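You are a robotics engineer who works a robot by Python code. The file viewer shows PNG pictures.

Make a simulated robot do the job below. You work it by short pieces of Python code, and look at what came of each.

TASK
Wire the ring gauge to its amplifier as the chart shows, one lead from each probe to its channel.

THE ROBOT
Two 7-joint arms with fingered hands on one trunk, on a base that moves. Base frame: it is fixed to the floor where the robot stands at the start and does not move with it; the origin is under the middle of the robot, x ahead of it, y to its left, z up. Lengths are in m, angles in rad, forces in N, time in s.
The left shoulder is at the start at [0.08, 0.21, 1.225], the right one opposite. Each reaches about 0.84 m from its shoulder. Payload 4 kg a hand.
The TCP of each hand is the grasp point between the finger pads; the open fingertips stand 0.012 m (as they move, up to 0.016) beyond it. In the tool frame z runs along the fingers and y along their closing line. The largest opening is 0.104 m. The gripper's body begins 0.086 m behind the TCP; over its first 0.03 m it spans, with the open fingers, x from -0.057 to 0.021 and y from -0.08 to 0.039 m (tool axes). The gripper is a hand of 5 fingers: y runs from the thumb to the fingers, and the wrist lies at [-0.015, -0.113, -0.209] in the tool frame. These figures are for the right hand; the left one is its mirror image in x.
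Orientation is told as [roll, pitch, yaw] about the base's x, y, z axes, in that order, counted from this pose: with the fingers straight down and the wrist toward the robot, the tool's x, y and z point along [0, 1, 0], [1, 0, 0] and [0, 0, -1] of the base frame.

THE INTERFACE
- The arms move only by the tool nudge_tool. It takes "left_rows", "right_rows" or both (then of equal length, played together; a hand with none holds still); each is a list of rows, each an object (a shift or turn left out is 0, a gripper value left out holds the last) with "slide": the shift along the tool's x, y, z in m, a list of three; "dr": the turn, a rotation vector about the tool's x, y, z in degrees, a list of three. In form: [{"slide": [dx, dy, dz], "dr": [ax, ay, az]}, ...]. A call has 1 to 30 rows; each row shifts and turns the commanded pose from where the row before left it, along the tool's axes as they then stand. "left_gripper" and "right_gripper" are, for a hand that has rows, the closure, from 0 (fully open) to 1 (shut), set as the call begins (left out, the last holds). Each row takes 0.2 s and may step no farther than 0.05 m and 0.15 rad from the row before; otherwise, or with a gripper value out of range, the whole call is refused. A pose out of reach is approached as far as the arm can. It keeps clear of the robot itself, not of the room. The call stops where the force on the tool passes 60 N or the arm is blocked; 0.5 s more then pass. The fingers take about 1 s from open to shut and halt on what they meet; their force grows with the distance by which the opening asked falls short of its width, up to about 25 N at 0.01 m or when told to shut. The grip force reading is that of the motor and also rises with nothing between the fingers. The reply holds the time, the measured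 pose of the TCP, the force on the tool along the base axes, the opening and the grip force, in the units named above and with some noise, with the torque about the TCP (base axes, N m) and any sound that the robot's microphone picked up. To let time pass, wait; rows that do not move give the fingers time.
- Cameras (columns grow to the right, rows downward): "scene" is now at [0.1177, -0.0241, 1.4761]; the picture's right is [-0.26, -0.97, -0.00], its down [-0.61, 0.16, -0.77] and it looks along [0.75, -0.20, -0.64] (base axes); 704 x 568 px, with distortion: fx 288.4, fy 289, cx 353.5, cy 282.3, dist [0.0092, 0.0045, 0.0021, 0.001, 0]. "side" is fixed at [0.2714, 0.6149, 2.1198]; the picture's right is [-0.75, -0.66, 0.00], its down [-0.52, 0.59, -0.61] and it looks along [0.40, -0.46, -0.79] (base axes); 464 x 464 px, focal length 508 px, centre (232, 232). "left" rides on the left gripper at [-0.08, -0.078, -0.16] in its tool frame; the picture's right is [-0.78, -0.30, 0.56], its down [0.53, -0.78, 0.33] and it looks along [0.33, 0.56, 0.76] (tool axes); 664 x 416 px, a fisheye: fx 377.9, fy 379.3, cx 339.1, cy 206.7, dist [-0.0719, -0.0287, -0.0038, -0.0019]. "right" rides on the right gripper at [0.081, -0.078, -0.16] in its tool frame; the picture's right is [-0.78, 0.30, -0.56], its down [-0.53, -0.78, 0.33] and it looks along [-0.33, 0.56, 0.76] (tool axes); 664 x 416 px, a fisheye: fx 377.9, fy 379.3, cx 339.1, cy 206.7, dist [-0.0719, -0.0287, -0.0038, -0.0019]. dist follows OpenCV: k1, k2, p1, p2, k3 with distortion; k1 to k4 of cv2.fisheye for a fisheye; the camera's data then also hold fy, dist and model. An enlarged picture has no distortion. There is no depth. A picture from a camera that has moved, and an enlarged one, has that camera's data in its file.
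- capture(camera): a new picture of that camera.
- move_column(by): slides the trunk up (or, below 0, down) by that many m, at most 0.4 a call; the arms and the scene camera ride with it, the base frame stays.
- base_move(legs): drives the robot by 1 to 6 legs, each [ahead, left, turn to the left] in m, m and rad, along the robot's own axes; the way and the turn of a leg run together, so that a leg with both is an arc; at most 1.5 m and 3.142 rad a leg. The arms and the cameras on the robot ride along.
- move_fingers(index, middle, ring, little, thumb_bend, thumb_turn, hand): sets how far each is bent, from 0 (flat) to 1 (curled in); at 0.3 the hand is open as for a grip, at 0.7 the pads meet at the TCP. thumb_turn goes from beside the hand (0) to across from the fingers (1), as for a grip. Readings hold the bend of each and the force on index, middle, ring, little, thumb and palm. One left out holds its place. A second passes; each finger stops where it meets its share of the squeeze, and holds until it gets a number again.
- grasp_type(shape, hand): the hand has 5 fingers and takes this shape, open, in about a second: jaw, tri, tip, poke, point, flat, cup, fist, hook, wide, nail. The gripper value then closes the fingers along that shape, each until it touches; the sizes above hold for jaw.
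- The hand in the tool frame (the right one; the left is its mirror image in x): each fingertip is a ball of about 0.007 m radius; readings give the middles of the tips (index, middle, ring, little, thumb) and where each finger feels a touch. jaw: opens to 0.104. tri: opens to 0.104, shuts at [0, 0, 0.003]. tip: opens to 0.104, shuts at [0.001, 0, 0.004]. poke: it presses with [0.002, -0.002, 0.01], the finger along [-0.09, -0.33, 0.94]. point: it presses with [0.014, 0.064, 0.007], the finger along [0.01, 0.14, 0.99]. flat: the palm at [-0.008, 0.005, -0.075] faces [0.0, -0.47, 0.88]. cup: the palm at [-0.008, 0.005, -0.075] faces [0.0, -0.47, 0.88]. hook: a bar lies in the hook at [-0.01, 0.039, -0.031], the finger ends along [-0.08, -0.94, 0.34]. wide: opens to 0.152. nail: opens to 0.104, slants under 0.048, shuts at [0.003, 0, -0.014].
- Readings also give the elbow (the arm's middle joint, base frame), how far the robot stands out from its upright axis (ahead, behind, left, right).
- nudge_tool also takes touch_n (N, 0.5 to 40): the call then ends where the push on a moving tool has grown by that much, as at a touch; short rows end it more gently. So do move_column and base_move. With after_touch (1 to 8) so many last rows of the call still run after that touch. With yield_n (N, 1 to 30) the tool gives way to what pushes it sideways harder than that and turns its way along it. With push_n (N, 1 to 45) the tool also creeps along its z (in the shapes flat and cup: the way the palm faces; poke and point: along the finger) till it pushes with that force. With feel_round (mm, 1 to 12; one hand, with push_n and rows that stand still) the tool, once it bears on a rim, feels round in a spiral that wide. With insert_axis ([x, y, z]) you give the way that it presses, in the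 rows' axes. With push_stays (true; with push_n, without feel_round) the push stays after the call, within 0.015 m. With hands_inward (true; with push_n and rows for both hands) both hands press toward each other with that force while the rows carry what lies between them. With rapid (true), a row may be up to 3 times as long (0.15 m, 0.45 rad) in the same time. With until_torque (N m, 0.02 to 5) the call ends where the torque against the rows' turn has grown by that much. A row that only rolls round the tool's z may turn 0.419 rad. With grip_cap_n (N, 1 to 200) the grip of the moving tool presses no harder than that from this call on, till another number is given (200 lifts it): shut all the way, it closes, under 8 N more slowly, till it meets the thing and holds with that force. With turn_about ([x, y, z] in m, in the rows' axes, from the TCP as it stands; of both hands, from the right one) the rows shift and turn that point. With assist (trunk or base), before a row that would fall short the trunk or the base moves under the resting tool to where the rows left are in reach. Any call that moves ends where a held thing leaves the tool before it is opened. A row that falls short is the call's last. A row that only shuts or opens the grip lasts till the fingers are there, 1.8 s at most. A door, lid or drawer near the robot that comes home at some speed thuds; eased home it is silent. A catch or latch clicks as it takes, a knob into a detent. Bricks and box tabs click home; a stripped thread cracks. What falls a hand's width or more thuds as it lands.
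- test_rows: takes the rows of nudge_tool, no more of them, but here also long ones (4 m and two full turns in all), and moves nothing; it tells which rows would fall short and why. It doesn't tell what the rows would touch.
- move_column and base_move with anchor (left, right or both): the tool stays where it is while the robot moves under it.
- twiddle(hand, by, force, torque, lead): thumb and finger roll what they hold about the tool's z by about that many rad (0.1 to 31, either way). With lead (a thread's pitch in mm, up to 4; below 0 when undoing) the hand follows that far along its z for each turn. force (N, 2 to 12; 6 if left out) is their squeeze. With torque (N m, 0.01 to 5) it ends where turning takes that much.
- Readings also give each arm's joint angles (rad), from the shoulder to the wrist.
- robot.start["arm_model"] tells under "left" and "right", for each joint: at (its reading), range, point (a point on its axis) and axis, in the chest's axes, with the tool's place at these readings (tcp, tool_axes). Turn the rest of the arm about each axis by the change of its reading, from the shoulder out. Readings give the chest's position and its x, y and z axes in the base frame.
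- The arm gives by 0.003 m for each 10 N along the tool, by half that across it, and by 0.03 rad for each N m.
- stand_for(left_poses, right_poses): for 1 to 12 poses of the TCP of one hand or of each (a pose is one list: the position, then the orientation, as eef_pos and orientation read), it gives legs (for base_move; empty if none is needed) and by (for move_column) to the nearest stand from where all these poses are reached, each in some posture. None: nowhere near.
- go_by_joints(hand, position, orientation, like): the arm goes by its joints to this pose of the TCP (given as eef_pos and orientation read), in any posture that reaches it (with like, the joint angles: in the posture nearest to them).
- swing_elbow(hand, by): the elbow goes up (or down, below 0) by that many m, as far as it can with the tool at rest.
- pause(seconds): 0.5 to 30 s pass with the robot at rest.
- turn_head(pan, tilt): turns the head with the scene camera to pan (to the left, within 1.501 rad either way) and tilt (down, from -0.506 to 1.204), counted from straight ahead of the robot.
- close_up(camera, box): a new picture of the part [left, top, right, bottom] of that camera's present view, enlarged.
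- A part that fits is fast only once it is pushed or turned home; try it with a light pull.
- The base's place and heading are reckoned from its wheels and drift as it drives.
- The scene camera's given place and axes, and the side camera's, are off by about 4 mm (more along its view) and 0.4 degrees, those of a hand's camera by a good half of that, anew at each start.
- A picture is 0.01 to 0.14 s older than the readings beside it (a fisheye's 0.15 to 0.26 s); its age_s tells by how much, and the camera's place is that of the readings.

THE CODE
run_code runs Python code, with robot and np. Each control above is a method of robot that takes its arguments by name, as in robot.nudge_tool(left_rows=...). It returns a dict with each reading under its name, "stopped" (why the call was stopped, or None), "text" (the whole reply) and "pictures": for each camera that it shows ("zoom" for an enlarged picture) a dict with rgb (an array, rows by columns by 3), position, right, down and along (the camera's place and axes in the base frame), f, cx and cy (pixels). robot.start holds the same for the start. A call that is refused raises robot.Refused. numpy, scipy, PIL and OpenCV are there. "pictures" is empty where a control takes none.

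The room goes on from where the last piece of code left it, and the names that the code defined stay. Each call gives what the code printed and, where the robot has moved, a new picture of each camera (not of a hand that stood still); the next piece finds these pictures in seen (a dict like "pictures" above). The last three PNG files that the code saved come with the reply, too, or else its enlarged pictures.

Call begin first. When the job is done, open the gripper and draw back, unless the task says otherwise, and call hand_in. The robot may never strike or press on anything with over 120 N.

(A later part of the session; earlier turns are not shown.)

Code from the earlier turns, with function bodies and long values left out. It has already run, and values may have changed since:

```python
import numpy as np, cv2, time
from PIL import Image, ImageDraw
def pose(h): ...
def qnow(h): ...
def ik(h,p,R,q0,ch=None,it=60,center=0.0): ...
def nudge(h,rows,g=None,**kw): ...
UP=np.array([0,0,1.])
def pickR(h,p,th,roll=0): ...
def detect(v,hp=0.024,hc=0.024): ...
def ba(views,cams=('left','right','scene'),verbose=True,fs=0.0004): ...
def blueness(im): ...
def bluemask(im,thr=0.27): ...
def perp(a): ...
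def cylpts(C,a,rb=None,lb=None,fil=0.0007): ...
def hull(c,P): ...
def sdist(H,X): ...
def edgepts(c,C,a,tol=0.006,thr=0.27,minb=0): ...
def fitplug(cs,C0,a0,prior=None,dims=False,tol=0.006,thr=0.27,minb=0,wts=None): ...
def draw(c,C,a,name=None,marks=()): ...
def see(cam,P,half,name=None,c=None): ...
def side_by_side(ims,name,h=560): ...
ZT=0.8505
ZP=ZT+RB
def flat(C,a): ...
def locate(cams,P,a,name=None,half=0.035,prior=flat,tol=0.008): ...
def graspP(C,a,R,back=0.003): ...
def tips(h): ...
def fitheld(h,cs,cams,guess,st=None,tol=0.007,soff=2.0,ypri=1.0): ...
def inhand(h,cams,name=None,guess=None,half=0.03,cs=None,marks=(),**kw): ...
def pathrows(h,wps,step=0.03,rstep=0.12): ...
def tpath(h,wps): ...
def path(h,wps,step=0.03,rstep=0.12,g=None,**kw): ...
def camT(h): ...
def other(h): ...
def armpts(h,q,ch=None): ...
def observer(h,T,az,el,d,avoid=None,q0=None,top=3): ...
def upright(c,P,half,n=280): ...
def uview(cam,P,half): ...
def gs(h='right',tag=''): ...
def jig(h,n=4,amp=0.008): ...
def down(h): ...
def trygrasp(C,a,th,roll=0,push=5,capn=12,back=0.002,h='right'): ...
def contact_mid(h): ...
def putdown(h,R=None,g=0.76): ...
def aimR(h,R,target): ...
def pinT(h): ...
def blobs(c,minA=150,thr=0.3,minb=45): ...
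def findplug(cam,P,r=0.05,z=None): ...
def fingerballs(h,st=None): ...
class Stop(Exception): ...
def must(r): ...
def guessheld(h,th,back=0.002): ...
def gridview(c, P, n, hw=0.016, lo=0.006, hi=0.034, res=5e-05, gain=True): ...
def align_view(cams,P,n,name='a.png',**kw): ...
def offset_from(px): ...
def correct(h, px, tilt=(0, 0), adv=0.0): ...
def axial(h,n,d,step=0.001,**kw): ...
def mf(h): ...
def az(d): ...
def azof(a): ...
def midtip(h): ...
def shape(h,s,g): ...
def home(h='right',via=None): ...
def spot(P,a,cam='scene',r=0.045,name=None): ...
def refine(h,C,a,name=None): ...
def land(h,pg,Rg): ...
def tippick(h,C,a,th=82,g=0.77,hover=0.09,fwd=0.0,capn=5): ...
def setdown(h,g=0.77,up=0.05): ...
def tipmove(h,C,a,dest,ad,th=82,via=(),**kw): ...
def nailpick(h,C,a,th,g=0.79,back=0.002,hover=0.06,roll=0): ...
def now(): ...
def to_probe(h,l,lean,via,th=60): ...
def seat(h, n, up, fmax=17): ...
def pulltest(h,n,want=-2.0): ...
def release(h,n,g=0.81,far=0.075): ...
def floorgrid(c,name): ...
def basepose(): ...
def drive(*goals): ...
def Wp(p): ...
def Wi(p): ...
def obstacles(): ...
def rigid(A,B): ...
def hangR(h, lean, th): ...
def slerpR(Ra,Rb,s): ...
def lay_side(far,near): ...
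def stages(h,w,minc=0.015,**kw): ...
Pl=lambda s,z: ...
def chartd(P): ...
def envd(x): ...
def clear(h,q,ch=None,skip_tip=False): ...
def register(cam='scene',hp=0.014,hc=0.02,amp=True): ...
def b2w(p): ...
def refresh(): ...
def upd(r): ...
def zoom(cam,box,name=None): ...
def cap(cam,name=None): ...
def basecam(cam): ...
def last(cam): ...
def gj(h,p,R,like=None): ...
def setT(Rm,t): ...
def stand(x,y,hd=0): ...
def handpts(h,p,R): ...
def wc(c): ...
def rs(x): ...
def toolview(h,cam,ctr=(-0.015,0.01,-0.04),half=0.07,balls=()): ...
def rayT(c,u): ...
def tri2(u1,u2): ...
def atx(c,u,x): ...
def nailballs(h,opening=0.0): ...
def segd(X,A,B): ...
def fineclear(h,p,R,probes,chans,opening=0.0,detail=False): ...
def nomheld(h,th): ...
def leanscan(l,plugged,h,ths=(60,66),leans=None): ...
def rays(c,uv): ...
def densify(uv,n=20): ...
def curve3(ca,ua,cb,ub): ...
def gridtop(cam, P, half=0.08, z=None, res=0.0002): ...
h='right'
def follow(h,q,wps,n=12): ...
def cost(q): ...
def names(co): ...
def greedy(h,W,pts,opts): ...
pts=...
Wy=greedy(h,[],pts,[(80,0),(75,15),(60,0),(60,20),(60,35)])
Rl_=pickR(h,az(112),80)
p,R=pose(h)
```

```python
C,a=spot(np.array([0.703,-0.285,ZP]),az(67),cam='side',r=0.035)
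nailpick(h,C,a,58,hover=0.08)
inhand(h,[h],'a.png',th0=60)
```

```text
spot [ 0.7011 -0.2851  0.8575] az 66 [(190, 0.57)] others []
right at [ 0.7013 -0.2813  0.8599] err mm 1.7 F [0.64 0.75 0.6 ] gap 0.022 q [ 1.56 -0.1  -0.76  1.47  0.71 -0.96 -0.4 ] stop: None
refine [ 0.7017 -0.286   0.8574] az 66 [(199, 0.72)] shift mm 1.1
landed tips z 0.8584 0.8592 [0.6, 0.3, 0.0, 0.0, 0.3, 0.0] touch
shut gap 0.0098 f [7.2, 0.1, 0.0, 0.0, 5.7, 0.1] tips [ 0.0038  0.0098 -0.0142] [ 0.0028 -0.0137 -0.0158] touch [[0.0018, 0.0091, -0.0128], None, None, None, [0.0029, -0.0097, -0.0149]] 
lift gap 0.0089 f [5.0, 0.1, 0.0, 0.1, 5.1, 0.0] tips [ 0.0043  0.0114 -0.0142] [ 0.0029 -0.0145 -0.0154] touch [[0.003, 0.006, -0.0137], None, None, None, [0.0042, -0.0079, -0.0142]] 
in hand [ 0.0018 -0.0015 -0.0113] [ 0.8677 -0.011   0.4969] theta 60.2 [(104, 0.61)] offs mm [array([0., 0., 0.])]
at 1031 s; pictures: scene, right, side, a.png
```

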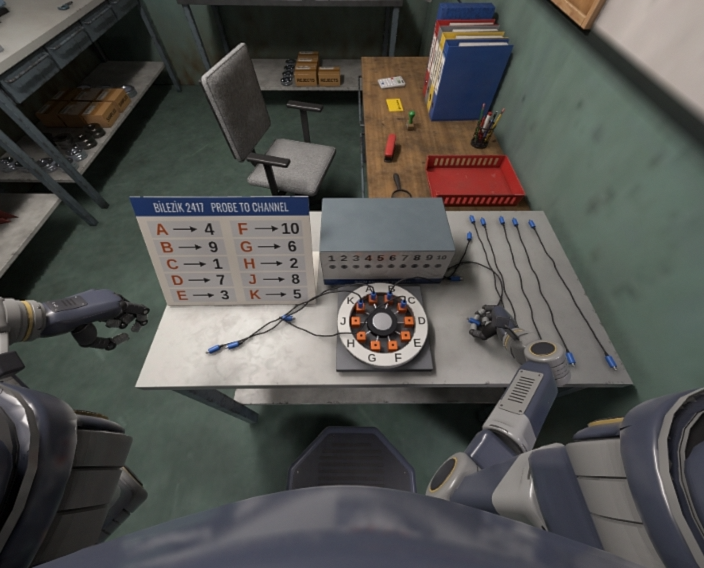

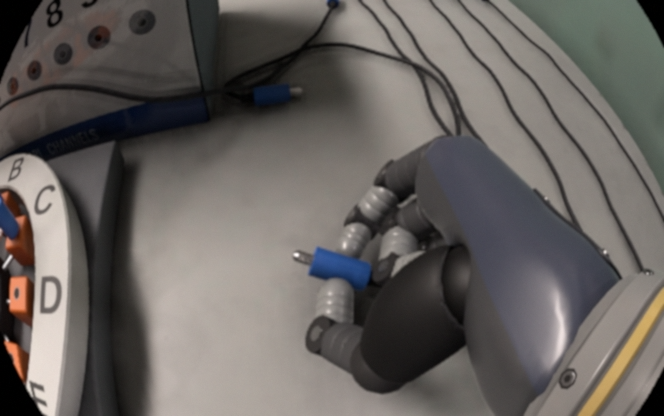

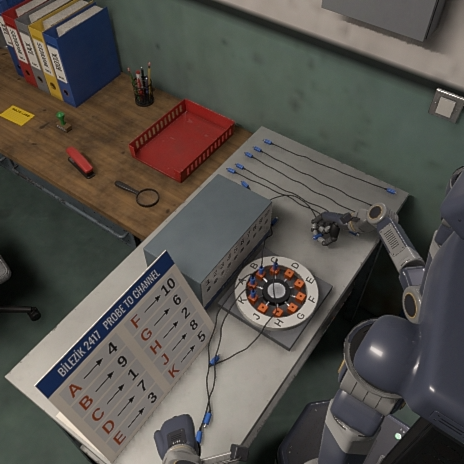

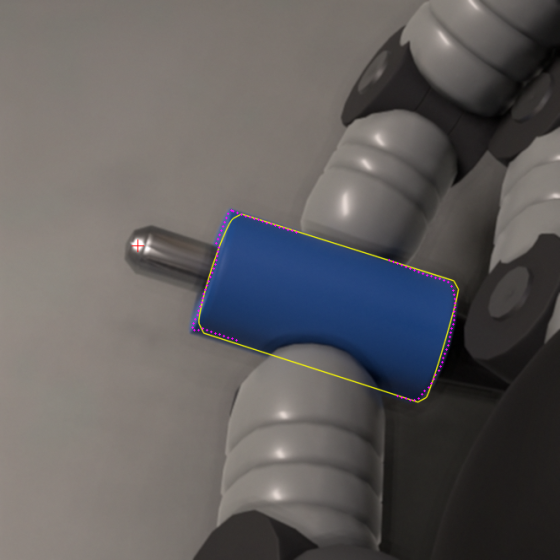

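```python
nudge(h,[{}]*4,g=1.0,grip_cap_n=12); gs(h)
p,R=pose(h)
must(path(h,[(p+UP*0.05,R),(np.array([0.58,-0.33,0.95]),pickR(h,az(140),60))],step=0.02,rstep=0.12)); gs(h)
basecam('scene'); c=see('scene',np.array([0.82,-0.28,ZT]),0.16,'a.png')
```

```text
gap 0.0088 f [5.1, 0.0, 0.0, 0.0, 5.1, 0.0] tips [ 0.0043  0.0114 -0.0142] [ 0.0029 -0.0145 -0.0154] touch [[0.0035, 0.0056, -0.0144], None, None, None, [0.0044, -0.0076, -0.015]] 
right at [ 0.5793 -0.3301  0.9478] err mm 2.3 F [-0.3  -0.02 -1.1 ] gap 0.0089 q [ 1.47  0.5  -0.82  1.26  1.12 -1.96 -1.13] stop: None
 gap 0.0089 f [4.9, 0.0, 0.1, 0.0, 5.0, 0.1] tips [ 0.0043  0.0114 -0.0142] [ 0.0029 -0.0145 -0.0154] touch [[0.002, 0.0054, -0.0141], None, None, None, [0.0033, -0.0081, -0.0154]]
at 1035 s; pictures: scene, right, side, a.png
```

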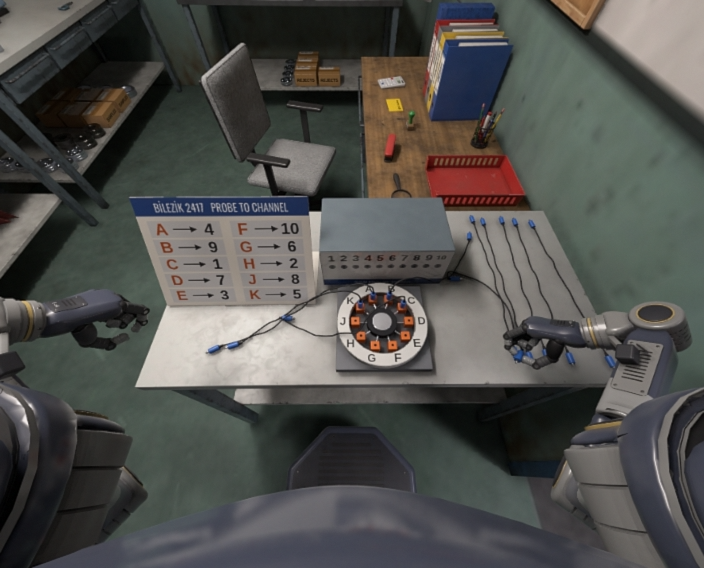

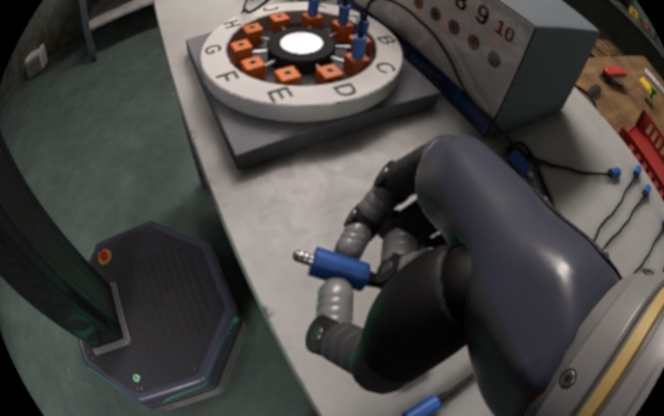

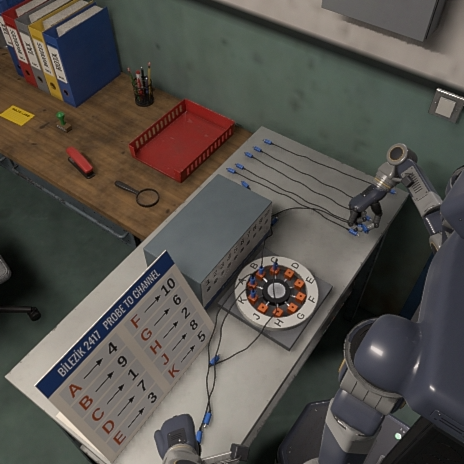

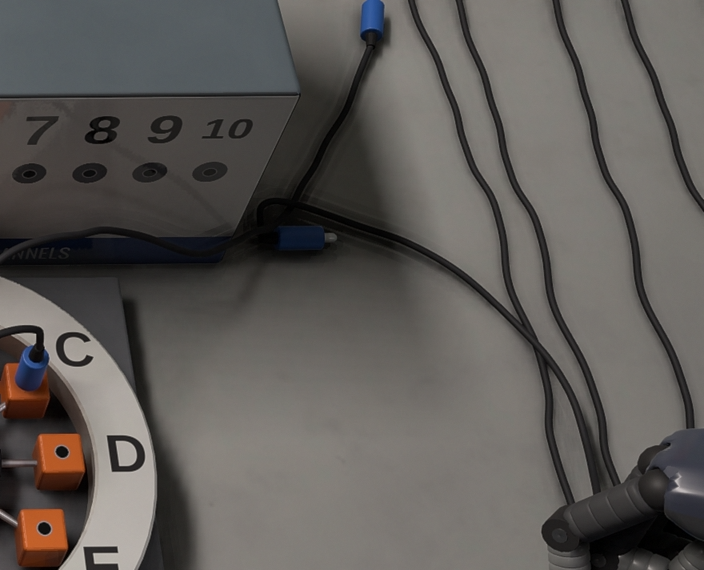

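```python
r=nudge(h,[{}]*5,g=1.0,grip_cap_n=20); gs(h); print(r['text'][:400])
r=nudge(h,[{}]*5,g=0.99,grip_cap_n=14); gs(h)
r=nudge(h,[{}]*5,g=1.0,grip_cap_n=14); gs(h)
```

```text
gap 0.0081 f [7.9, 0.1, 0.0, 0.0, 7.9, 0.0] tips [ 0.0049  0.0097 -0.014 ] [ 0.0014 -0.0129 -0.0153] touch [[0.004, 0.0053, -0.014], None, None, None, [0.0024, -0.0081, -0.015]] 
clock: 1036.1
left_eef_pos: [0.4983, 0.4409, 1.0604]
left_orientation: [-0.091, -0.003, -0.61]
left_contact_force: [0.3, -0.3, 0.5]
left_mean force: [-0.06, -0.18, 0.06]
left_moment: [0.01, 0.03, 0.01]
left_finger_gap: 0.008
left_gripper_force: 0.1
left_shape: nail
left_bend: [0.74, 0.93, 0.95, 0.96, 0.5, 1.0]
left_finger forces: [0.0, 0.1, 0.0, 0.1, 0.0, 0.0]
left_fingertips: [[-0.0043, 0.0106, -
 gap 0.0088 f [6.9, 0.1, 0.0, 0.1, 6.9, 0.0] tips [ 0.004   0.0109 -0.0143] [ 0.0029 -0.0126 -0.015 ] touch [[0.0032, 0.0059, -0.0137], None, None, None, [0.0045, -0.0082, -0.0146]] 
 gap 0.0087 f [6.6, 0.0, 0.0, 0.1, 6.6, 0.1] tips [ 0.0037  0.0104 -0.0136] [ 0.0038 -0.0121 -0.0159] touch [[0.0042, 0.0056, -0.0147], None, None, None, [0.0043, -0.0083, -0.0143]]
at 1039 s; pictures: scene, side
```

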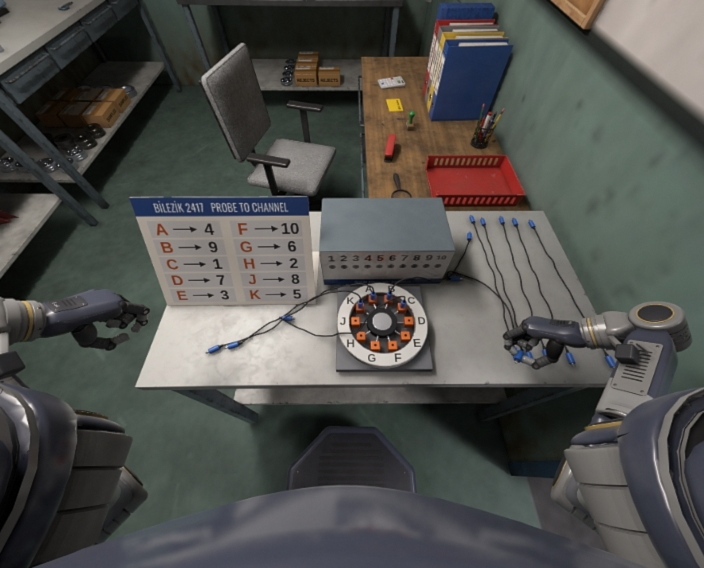

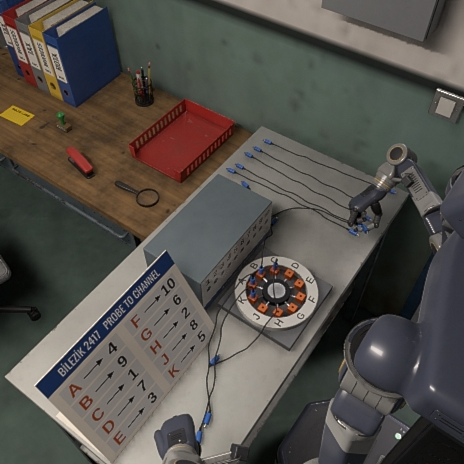

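```python
Wy=greedy(h,[],[(np.array([0.51,-0.36,0.93]),120),(np.array([0.44,-0.40,0.92]),105)],[(60,0),(60,15),(45,15),(45,30),(30,30)])
if Wy:
    stages(h,Wy,step=0.012,touch_n=3); gs(h)
    basecam('scene'); c=see('scene',np.array([0.82,-0.28,ZT]),0.16,'a.png')
```

```text
[ 0.51 -0.36  0.93] 120 60 0
[ 0.44 -0.4   0.92] 105 45 15
right at [ 0.5104 -0.36    0.9314] err mm 1.5 F [ 0.21 -0.08 -0.5 ] gap 0.0087 q [ 1.84  0.3  -0.76  1.41  0.95 -2.   -1.17] stop: None
   clear (0.091, 'table', 2)
NOT MOVED: right hand would fall short: row 1 (row 1: joint 1, 6 at its end (1 is at the shoulder); short by 0.071 m and 0.401 rad; another posture of the arm reaches the last pose; with assist the robot looks for a place from which the rows are in reach)
Traceback (most recent call last):
  File "code163", line 3, in <module>
    stages(h,Wy,step=0.012,touch_n=3); gs(h)
    ~~~~~~^^^^^^^^^^^^^^^^^^^^^^^^^^^
  File "code70", line 11, in stages
    must(path(h,[x],**kw)); c=clear(h,qnow(h),skip_tip=True); print('   clear',c)
    ~~~~^^^^^^^^^^^^^^^^^^
Stop: None
at 1042 s; pictures: scene, right, side
```

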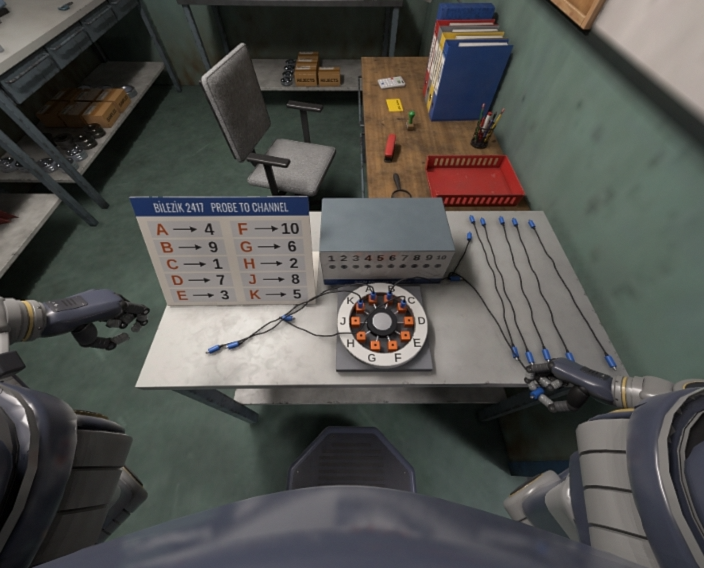

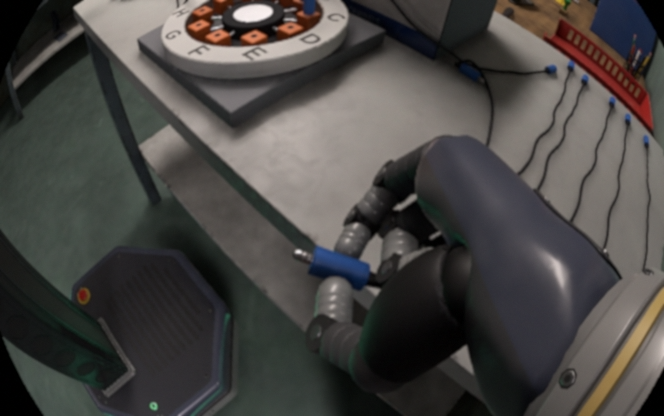

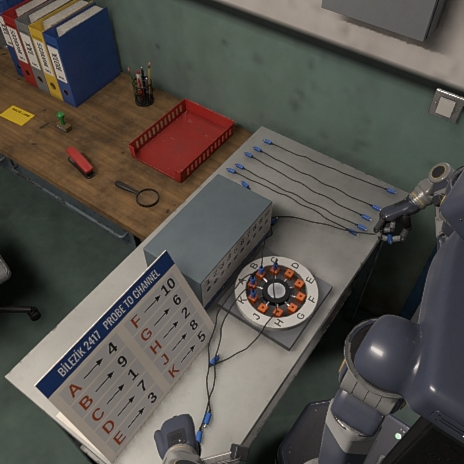

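```python
r=upd(robot.base_move(legs=[[-0.11,0.0,0.0]],touch_n=3)); print(r['stopped'],basepose(),pose(h)[0]); gs(h)
basecam('scene'); c=see('scene',np.array([0.82,-0.28,ZT]),0.16,'a.png')
```

```text
None [0.1311 0.0023 0.0795] [ 0.4019 -0.3685  0.9298]
 gap 0.0087 f [6.7, 0.0, 0.0, 0.0, 6.7, 0.0] tips [ 0.0037  0.0104 -0.0136] [ 0.003  -0.0132 -0.0143] touch [[0.004, 0.0058, -0.0135], None, None, None, [0.0033, -0.0087, -0.0154]]
at 1045 s; pictures: scene, right, left, side, a.png
```

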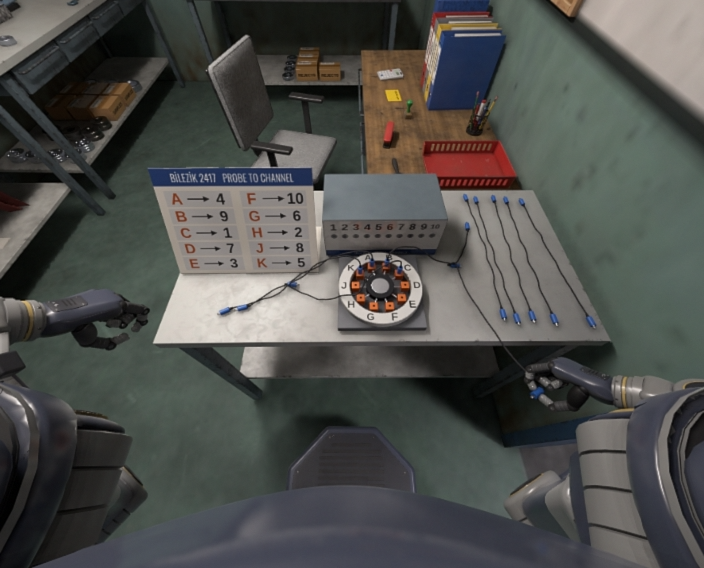

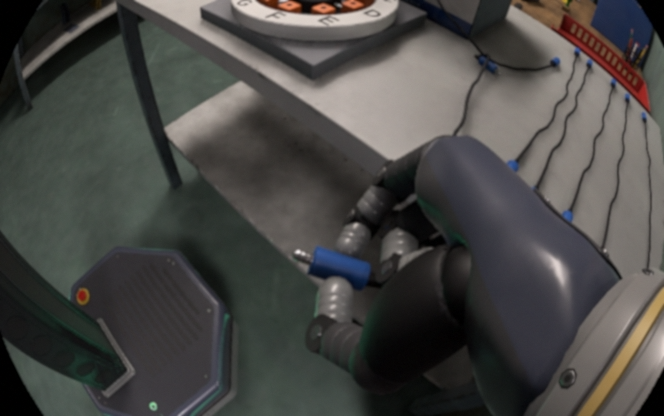

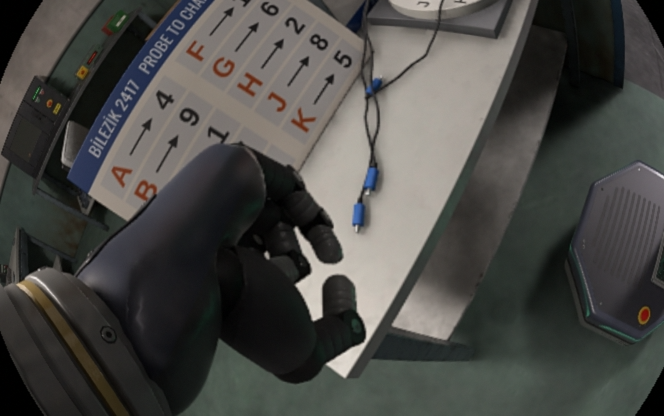

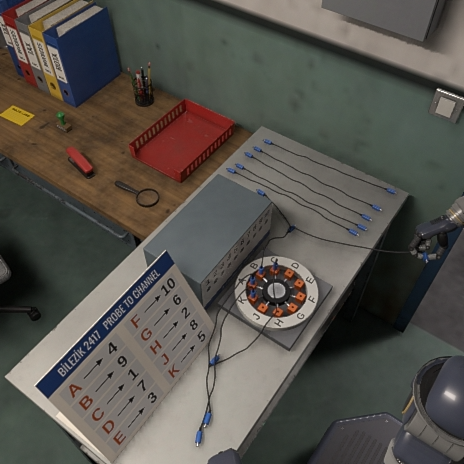

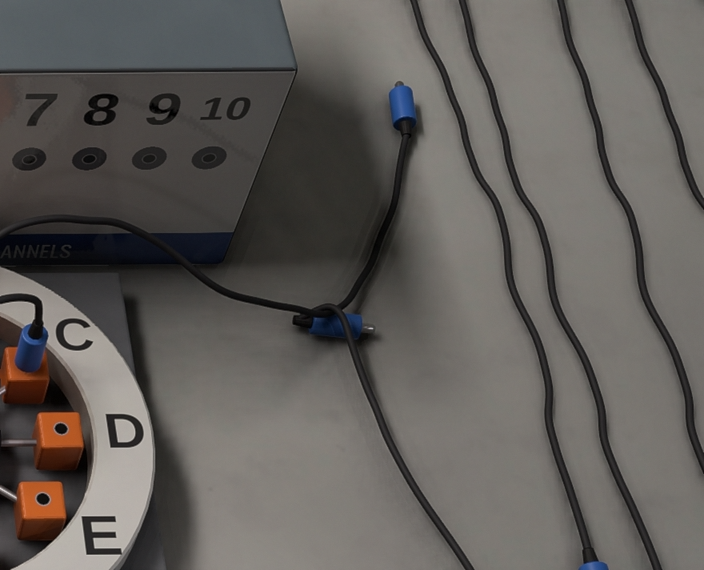

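```python
Wy=greedy(h,[],[(np.array([0.46,-0.33,1.04]),120),(np.array([0.50,-0.31,1.18]),120)],[(60,0),(60,15),(45,15),(45,30),(30,30)])
if Wy:
    stages(h,Wy,step=0.012,touch_n=3); gs(h)
    basecam('scene'); side_by_side([uview('scene',np.array([0.78,-0.26,ZT+0.02]),0.09),uview('side',np.array([0.78,-0.26,ZT+0.02]),0.09)],'a.png')
```

```text
[ 0.46 -0.33  1.04] 120 60 0
[ 0.5  -0.31  1.18] 120 60 0
right at [ 0.4595 -0.3308  1.0401] err mm 1.0 F [ 0.32 -0.27 -0.6 ] gap 0.0087 q [ 1.68  0.44 -0.8   1.68  1.23 -2.02 -0.67] stop: None
   clear (0.161, 'wall', 8)
right at [ 0.5003 -0.3098  1.1804] err mm 0.6 F [-0.65  0.65 -1.2 ] gap 0.0081 q [ 1.56  0.89 -0.86  1.76  1.68 -1.88 -0.17] stop: None
   clear (0.145, 'cab', 8)
 gap 0.0081 f [6.0, 0.0, 0.1, 0.1, 5.9, 0.0] tips [ 0.0037  0.0104 -0.0136] [ 0.003  -0.0138 -0.0148] touch [[0.0042, 0.0062, -0.0149], None, None, None, [0.0037, -0.0072, -0.0151]]
at 1057 s; pictures: scene, right, side, a.png
```

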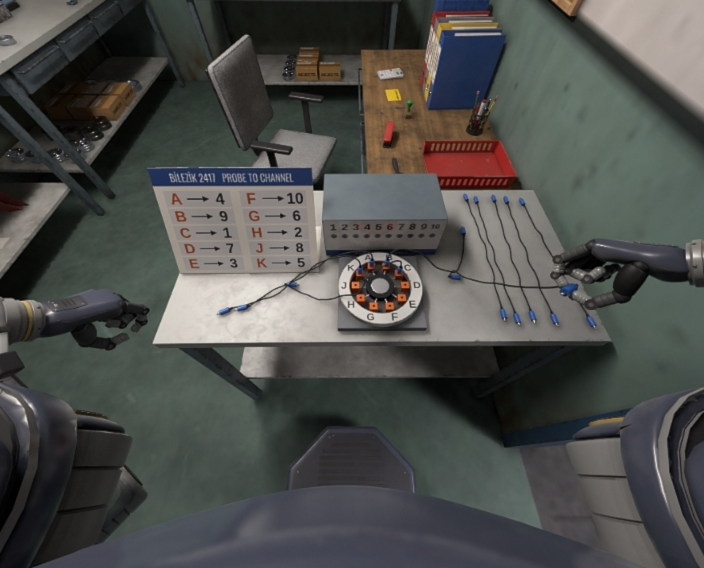

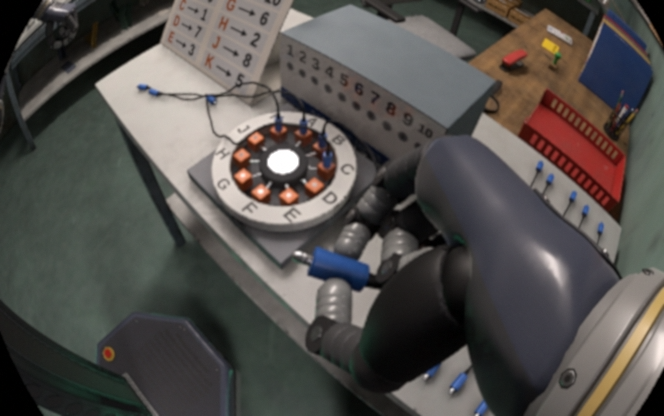

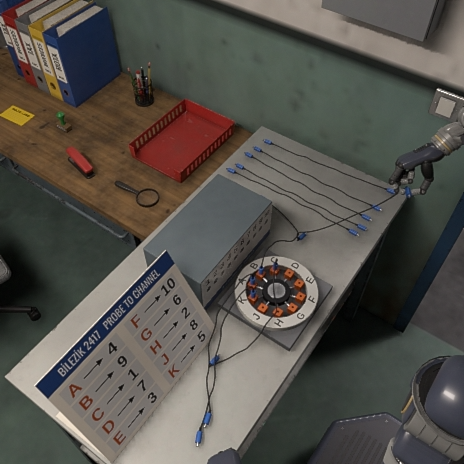

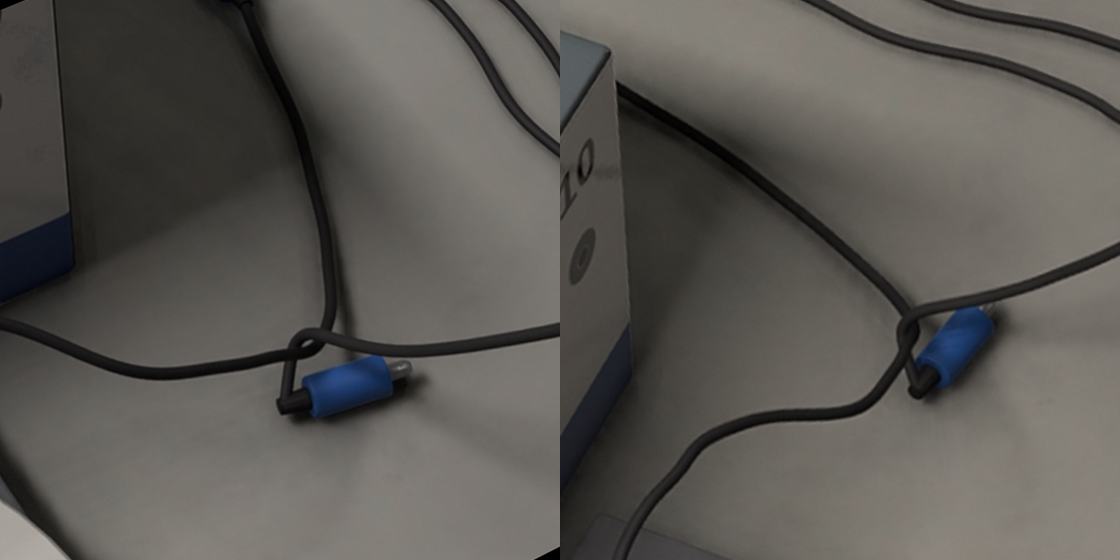

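```python
r=upd(robot.base_move(legs=[[0.11,0.0,0.0]])); print(r['stopped'],basepose(),pose(h)[0])
register()
Wy=greedy(h,[],[(np.array([0.70,-0.29,1.25]),110),(np.array([0.79,-0.28,1.29]),100)],[(60,0),(60,-15),(75,-15),(75,-30),(60,15),(45,15),(45,30),(30,30)])
if Wy:
    stages(h,Wy,step=0.015); gs(h)
    basecam('scene'); side_by_side([uview('scene',np.array([0.78,-0.26,ZT+0.02]),0.09),uview('side',np.array([0.78,-0.26,ZT+0.02]),0.09)],'a.png')
```

```text
None [0.2436 0.0085 0.0785] [ 0.6113 -0.2997  1.18  ]
resid mm [0.5 0.4 0.3 0.1 0.2 0.2 0.1 0.2 0.4 0.1 0.3 0.1 0.1 0.2 0.3 0.2]
resid mm [0.5 0.4 0.3 0.1 0.2 0.2 0.1 0.2 0.4 0.1 0.3 0.1 0.1 0.2 0.3 0.2]
re-registered: yaw -0.25 ring shift mm [ 0.1 -0.7  0. ]
[ 0.7  -0.29  1.25] 110 60 0
[ 0.79 -0.28  1.29] 100 60 0
right at [ 0.6988 -0.2916  1.2504] err mm 2.0 F [ 0.15  0.61 -0.5 ] gap 0.0082 q [ 1.35  1.16 -0.82  1.61  1.69 -1.68  0.08] stop: None
   clear (0.069, 'cab', 8)
right at [ 0.7902 -0.2804  1.2902] err mm 0.5 F [ 0.68  0.26 -0.4 ] gap 0.0082 q [ 1.14  1.33 -0.82  1.4   1.58 -1.55  0.25] stop: None
   clear (0.088, 'cab', 8)
 gap 0.0082 f [6.8, 0.1, 0.1, 0.0, 6.7, 0.1] tips [ 0.0037  0.0104 -0.0136] [ 0.0041 -0.014  -0.0146] touch [[0.004, 0.0058, -0.0138], None, None, None, [0.004, -0.0086, -0.015]]
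at 1064 s; pictures: scene, right, left, side, a.png
```

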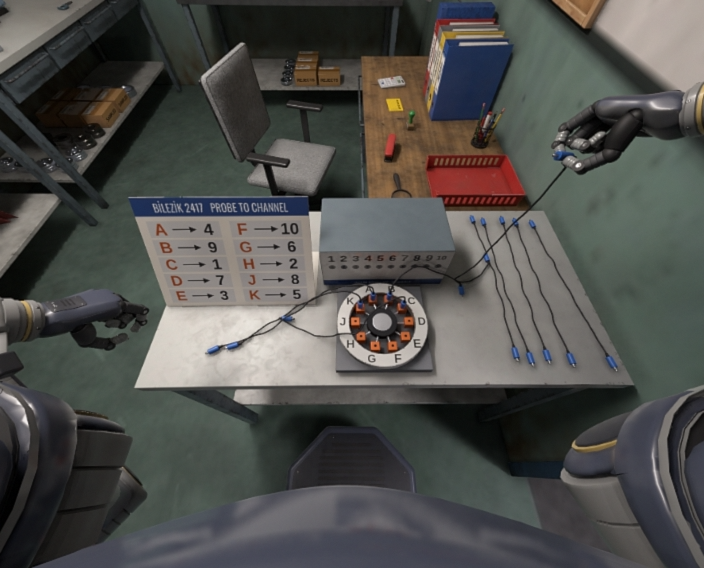

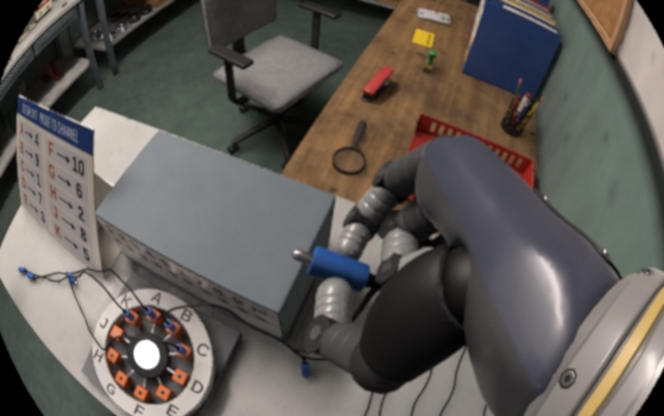

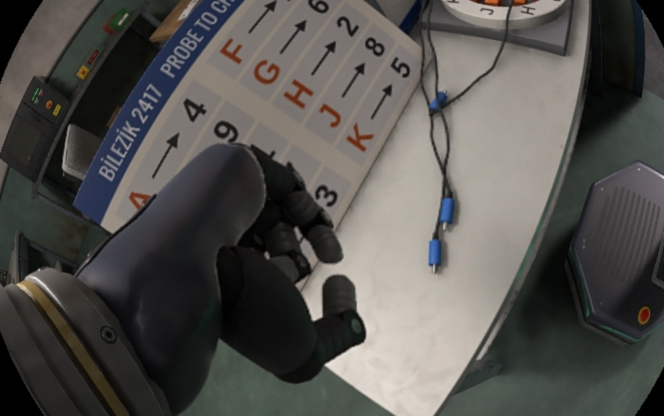

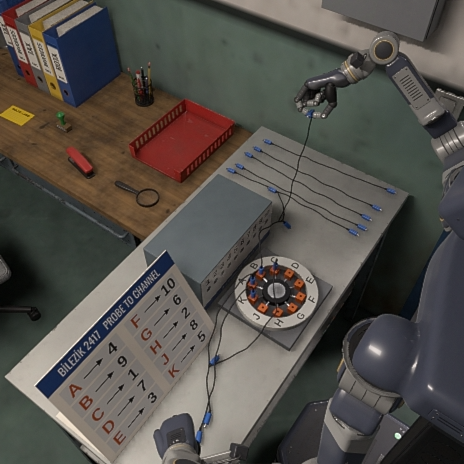

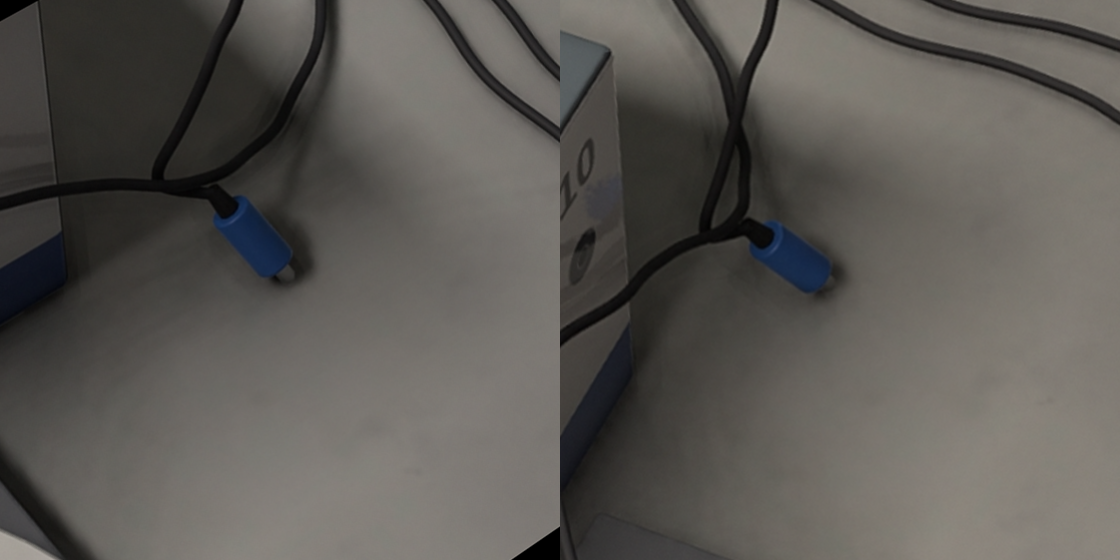

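```python
p,R=pose(h)
stages(h,[(np.array([0.81,-0.265,1.345]),R)],step=0.01); nudge(h,[{}]*5); gs(h)
basecam('scene'); side_by_side([uview('scene',np.array([0.80,-0.26,ZT+0.04]),0.09),uview('side',np.array([0.80,-0.26,ZT+0.04]),0.09)],'a.png')
```

```text
right at [ 0.8084 -0.2625  1.3444] err mm 3.0 F [ 0.1   0.01 -1.1 ] gap 0.0083 q [ 1.04  1.49 -0.78  1.28  1.62 -1.58  0.3 ] stop: None
   clear (0.095, 'cab', 7)
 gap 0.0076 f [6.1, 0.0, 0.0, 0.0, 6.1, 0.0] tips [ 0.0036  0.0096 -0.0133] [ 0.0041 -0.014  -0.0146] touch [[0.0034, 0.0064, -0.0131], None, None, None, [0.004, -0.0079, -0.0147]]
at 1067 s; pictures: scene, right, side, a.png
```

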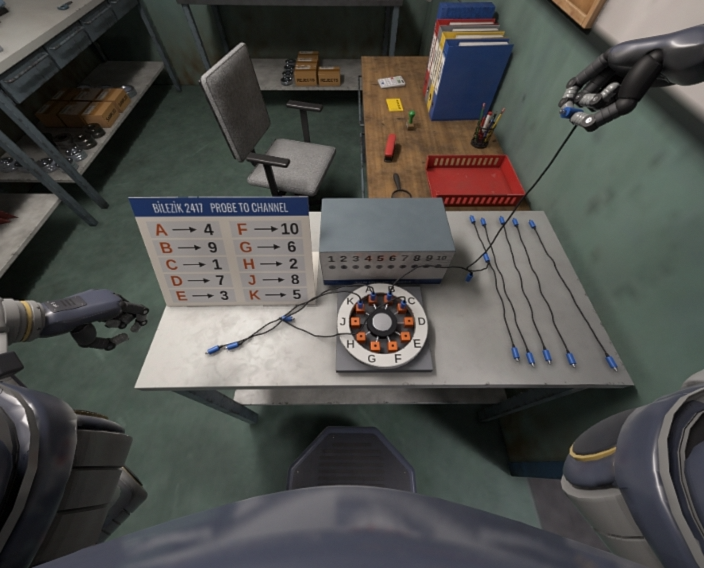

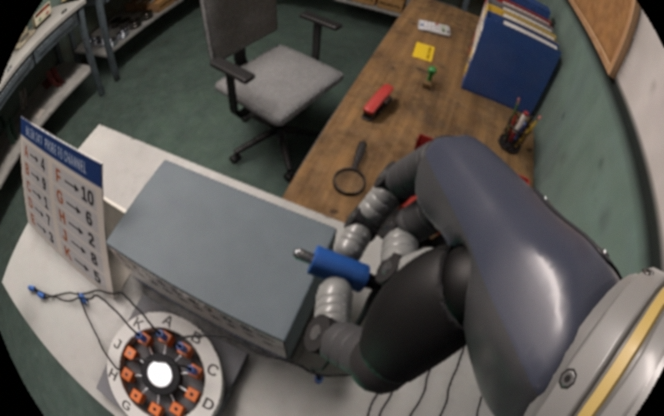

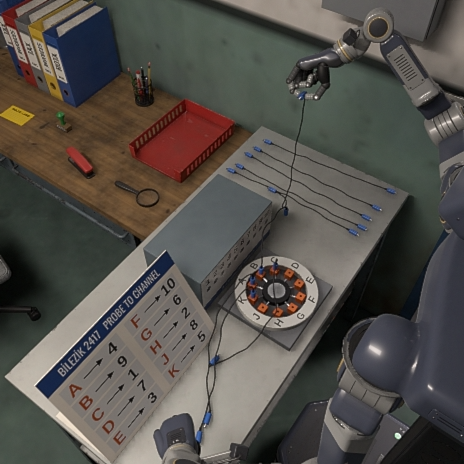

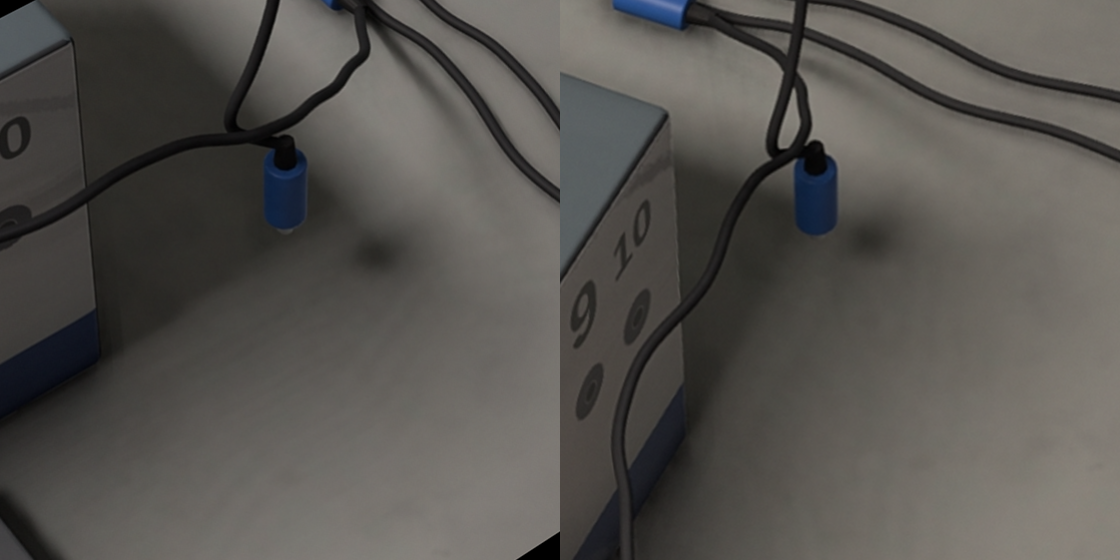

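```python
p,R=pose(h)
Wy=greedy(h,[],[(np.array([0.90,-0.28,1.325]),95),(np.array([0.98,-0.285,1.315]),85),(np.array([1.05,-0.285,1.305]),80)],[(60,0),(60,-15),(75,-15),(75,-30),(60,-30),(60,-45)])
if Wy:
    stages(h,Wy,step=0.01); nudge(h,[{}]*5); gs(h)
    basecam('scene'); c=see('scene',np.array([0.92,-0.28,ZT+0.02]),0.16,'a.png')
```

```text
[ 0.9   -0.28   1.325] 95 60 0
[ 0.98  -0.285  1.315] 85 60 0
[ 1.05  -0.285  1.305] 80 60 -15
right at [ 0.9003 -0.2811  1.3234] err mm 2.0 F [ 0.31 -0.07  0.  ] gap 0.0075 q [ 0.86  1.54 -0.83  0.91  1.52 -1.45  0.16] stop: None
   clear (0.087, 'cab', 8)
right at [ 0.981  -0.2845  1.3151] err mm 1.1 F [0.27 0.32 0.2 ] gap 0.0083 q [ 0.66  1.62 -0.85  0.56  1.41 -1.3   0.17] stop: None
   clear (0.096, 'cab', 8)
right at [ 1.0506 -0.2846  1.3045] err mm 0.9 F [-0.34  0.47  0.4 ] gap 0.0074 q [ 0.59  1.55 -0.82  0.5   1.35 -0.95  0.07] stop: None
   clear (0.11, 'cab', 8)
 gap 0.0074 f [5.9, 0.0, 0.1, 0.0, 6.0, 0.0] tips [ 0.0027  0.0106 -0.0122] [ 0.0033 -0.0148 -0.0154] touch [[0.0027, 0.0061, -0.0128], None, None, None, [0.0027, -0.0076, -0.0144]]
at 1078 s; pictures: scene, right, side, a.png
```

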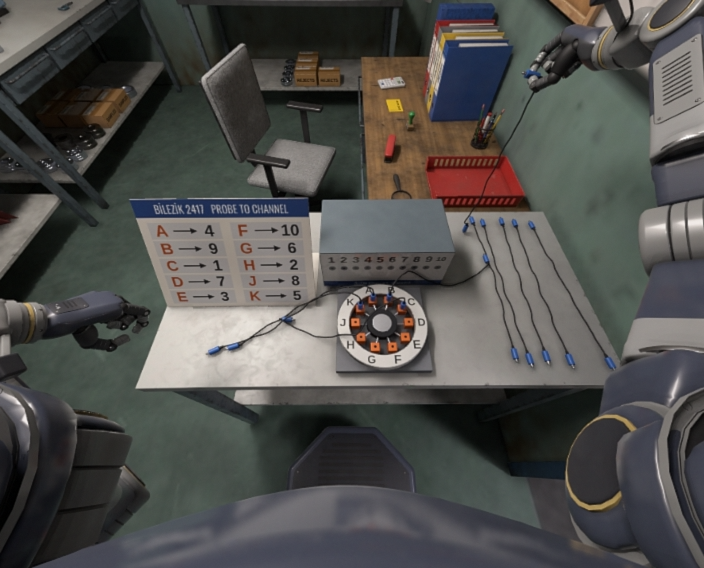

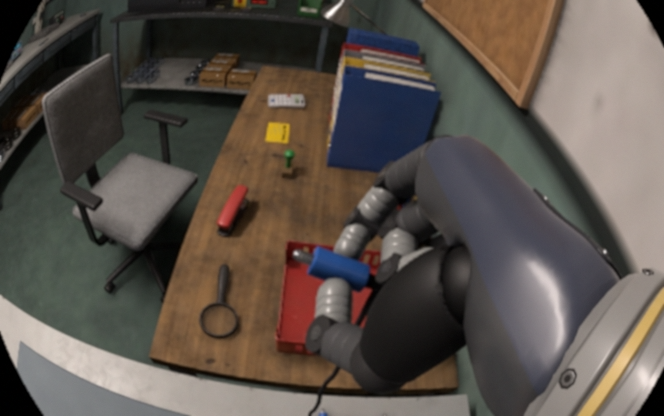

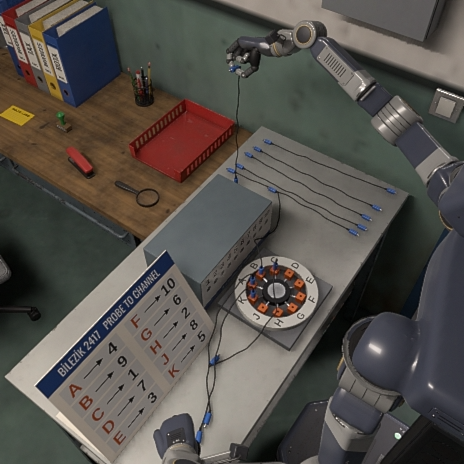

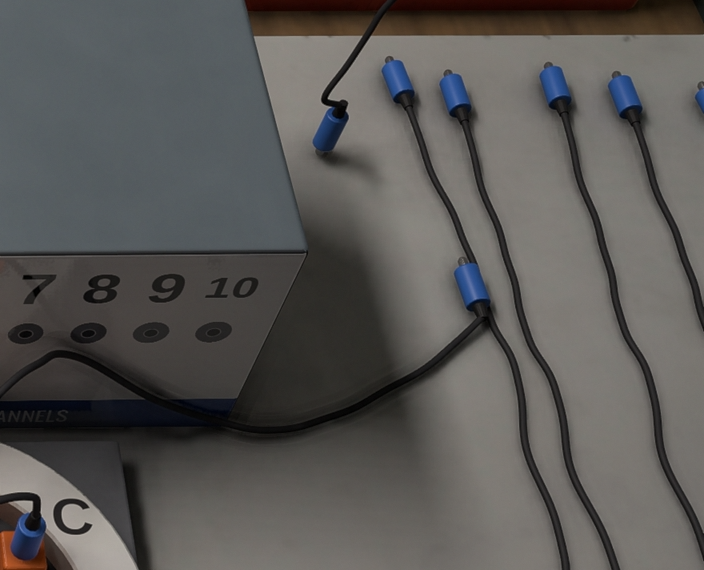

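```python
opts=[(60,0),(45,0),(60,-20),(30,0),(45,-20),(30,-20),(15,0),(60,-40),(45,-40)]
pts=[(np.array([0.98,-0.28,1.37]),85),(np.array([0.78,-0.25,1.42]),95),(np.array([0.63,-0.12,1.43]),95),(np.array([0.60,0.05,1.43]),90),(np.array([0.56,0.25,1.38]),90),(np.array([0.53,0.40,1.33]),90)]
Wy=greedy(h,[],pts,opts)
if Wy:
    q=qnow(h)
    for w in Wy:
        q,e=ik(h,w[0],w[1],q,center=0.2); print(np.round(q,2),round(e,4),clear(h,q))
print(pose('left')[0],[np.round(x,2) for x,r in armpts('left',qnow('left'))][5:8])
```

```text
[ 0.98 -0.28  1.37] 85 60 0
[ 0.78 -0.25  1.42] 95 60 0
[ 0.63 -0.12  1.43] 95 60 0
[0.6  0.05 1.43] 90 60 0
[0.56 0.25 1.38] 90 60 0
[0.53 0.4  1.33] 90 60 0
[ 0.58  1.75 -0.74  0.38  1.33 -1.37  0.13] 0.0 (0.099, 'cab', 9)
[ 1.1   1.66 -0.77  1.32  1.72 -1.6   0.51] 0.0 (0.107, 'cab', 8)
[ 1.18  1.76 -0.6   1.92  1.88 -1.61  1.15] 0.0 (0.134, 'cab', 7)
[ 0.49  1.99 -0.76  1.93  1.55 -1.75  1.81] 0.0 (0.192, 'cab', 7)
[-0.32  1.89 -1.17  1.58  1.09 -1.8   2.04] 0.0 (0.372, 'chart', 0)
[-0.81  1.73 -1.28  1.03  0.78 -1.65  1.95] 0.0 (0.354, 'chart', 3)
[0.5214 0.4498 1.061 ] [array([0.42, 0.43, 1.23]), array([0.44, 0.54, 1.27]), array([0.28, 0.35, 1.09])]
at 1084 s; pictures: scene, side
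```

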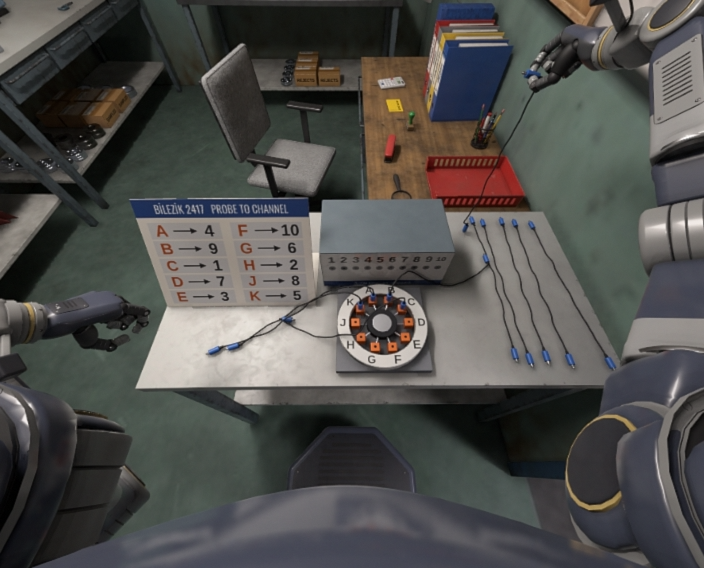

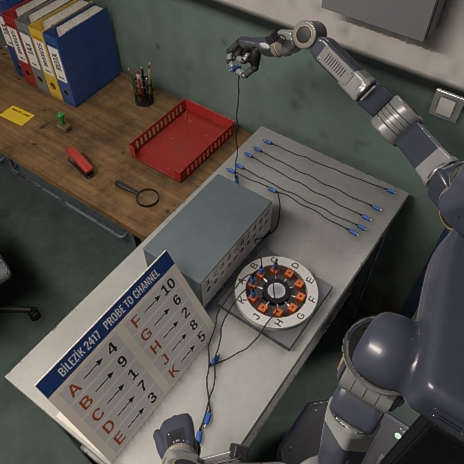

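```python
basecam('left'); basecam('side')
Image.fromarray(np.hstack([gridtop('scene',(0.64,0.2),0.11,res=0.00035),gridtop('side',(0.64,0.2),0.11,res=0.00035)])).save('a.png')
side_by_side([uview('left',np.array([0.66,0.22,ZP]),0.05),uview('scene',np.array([0.66,0.22,ZP]),0.05)],'b.png')
```

```text
at 1084 s; pictures: a.png, b.png
```

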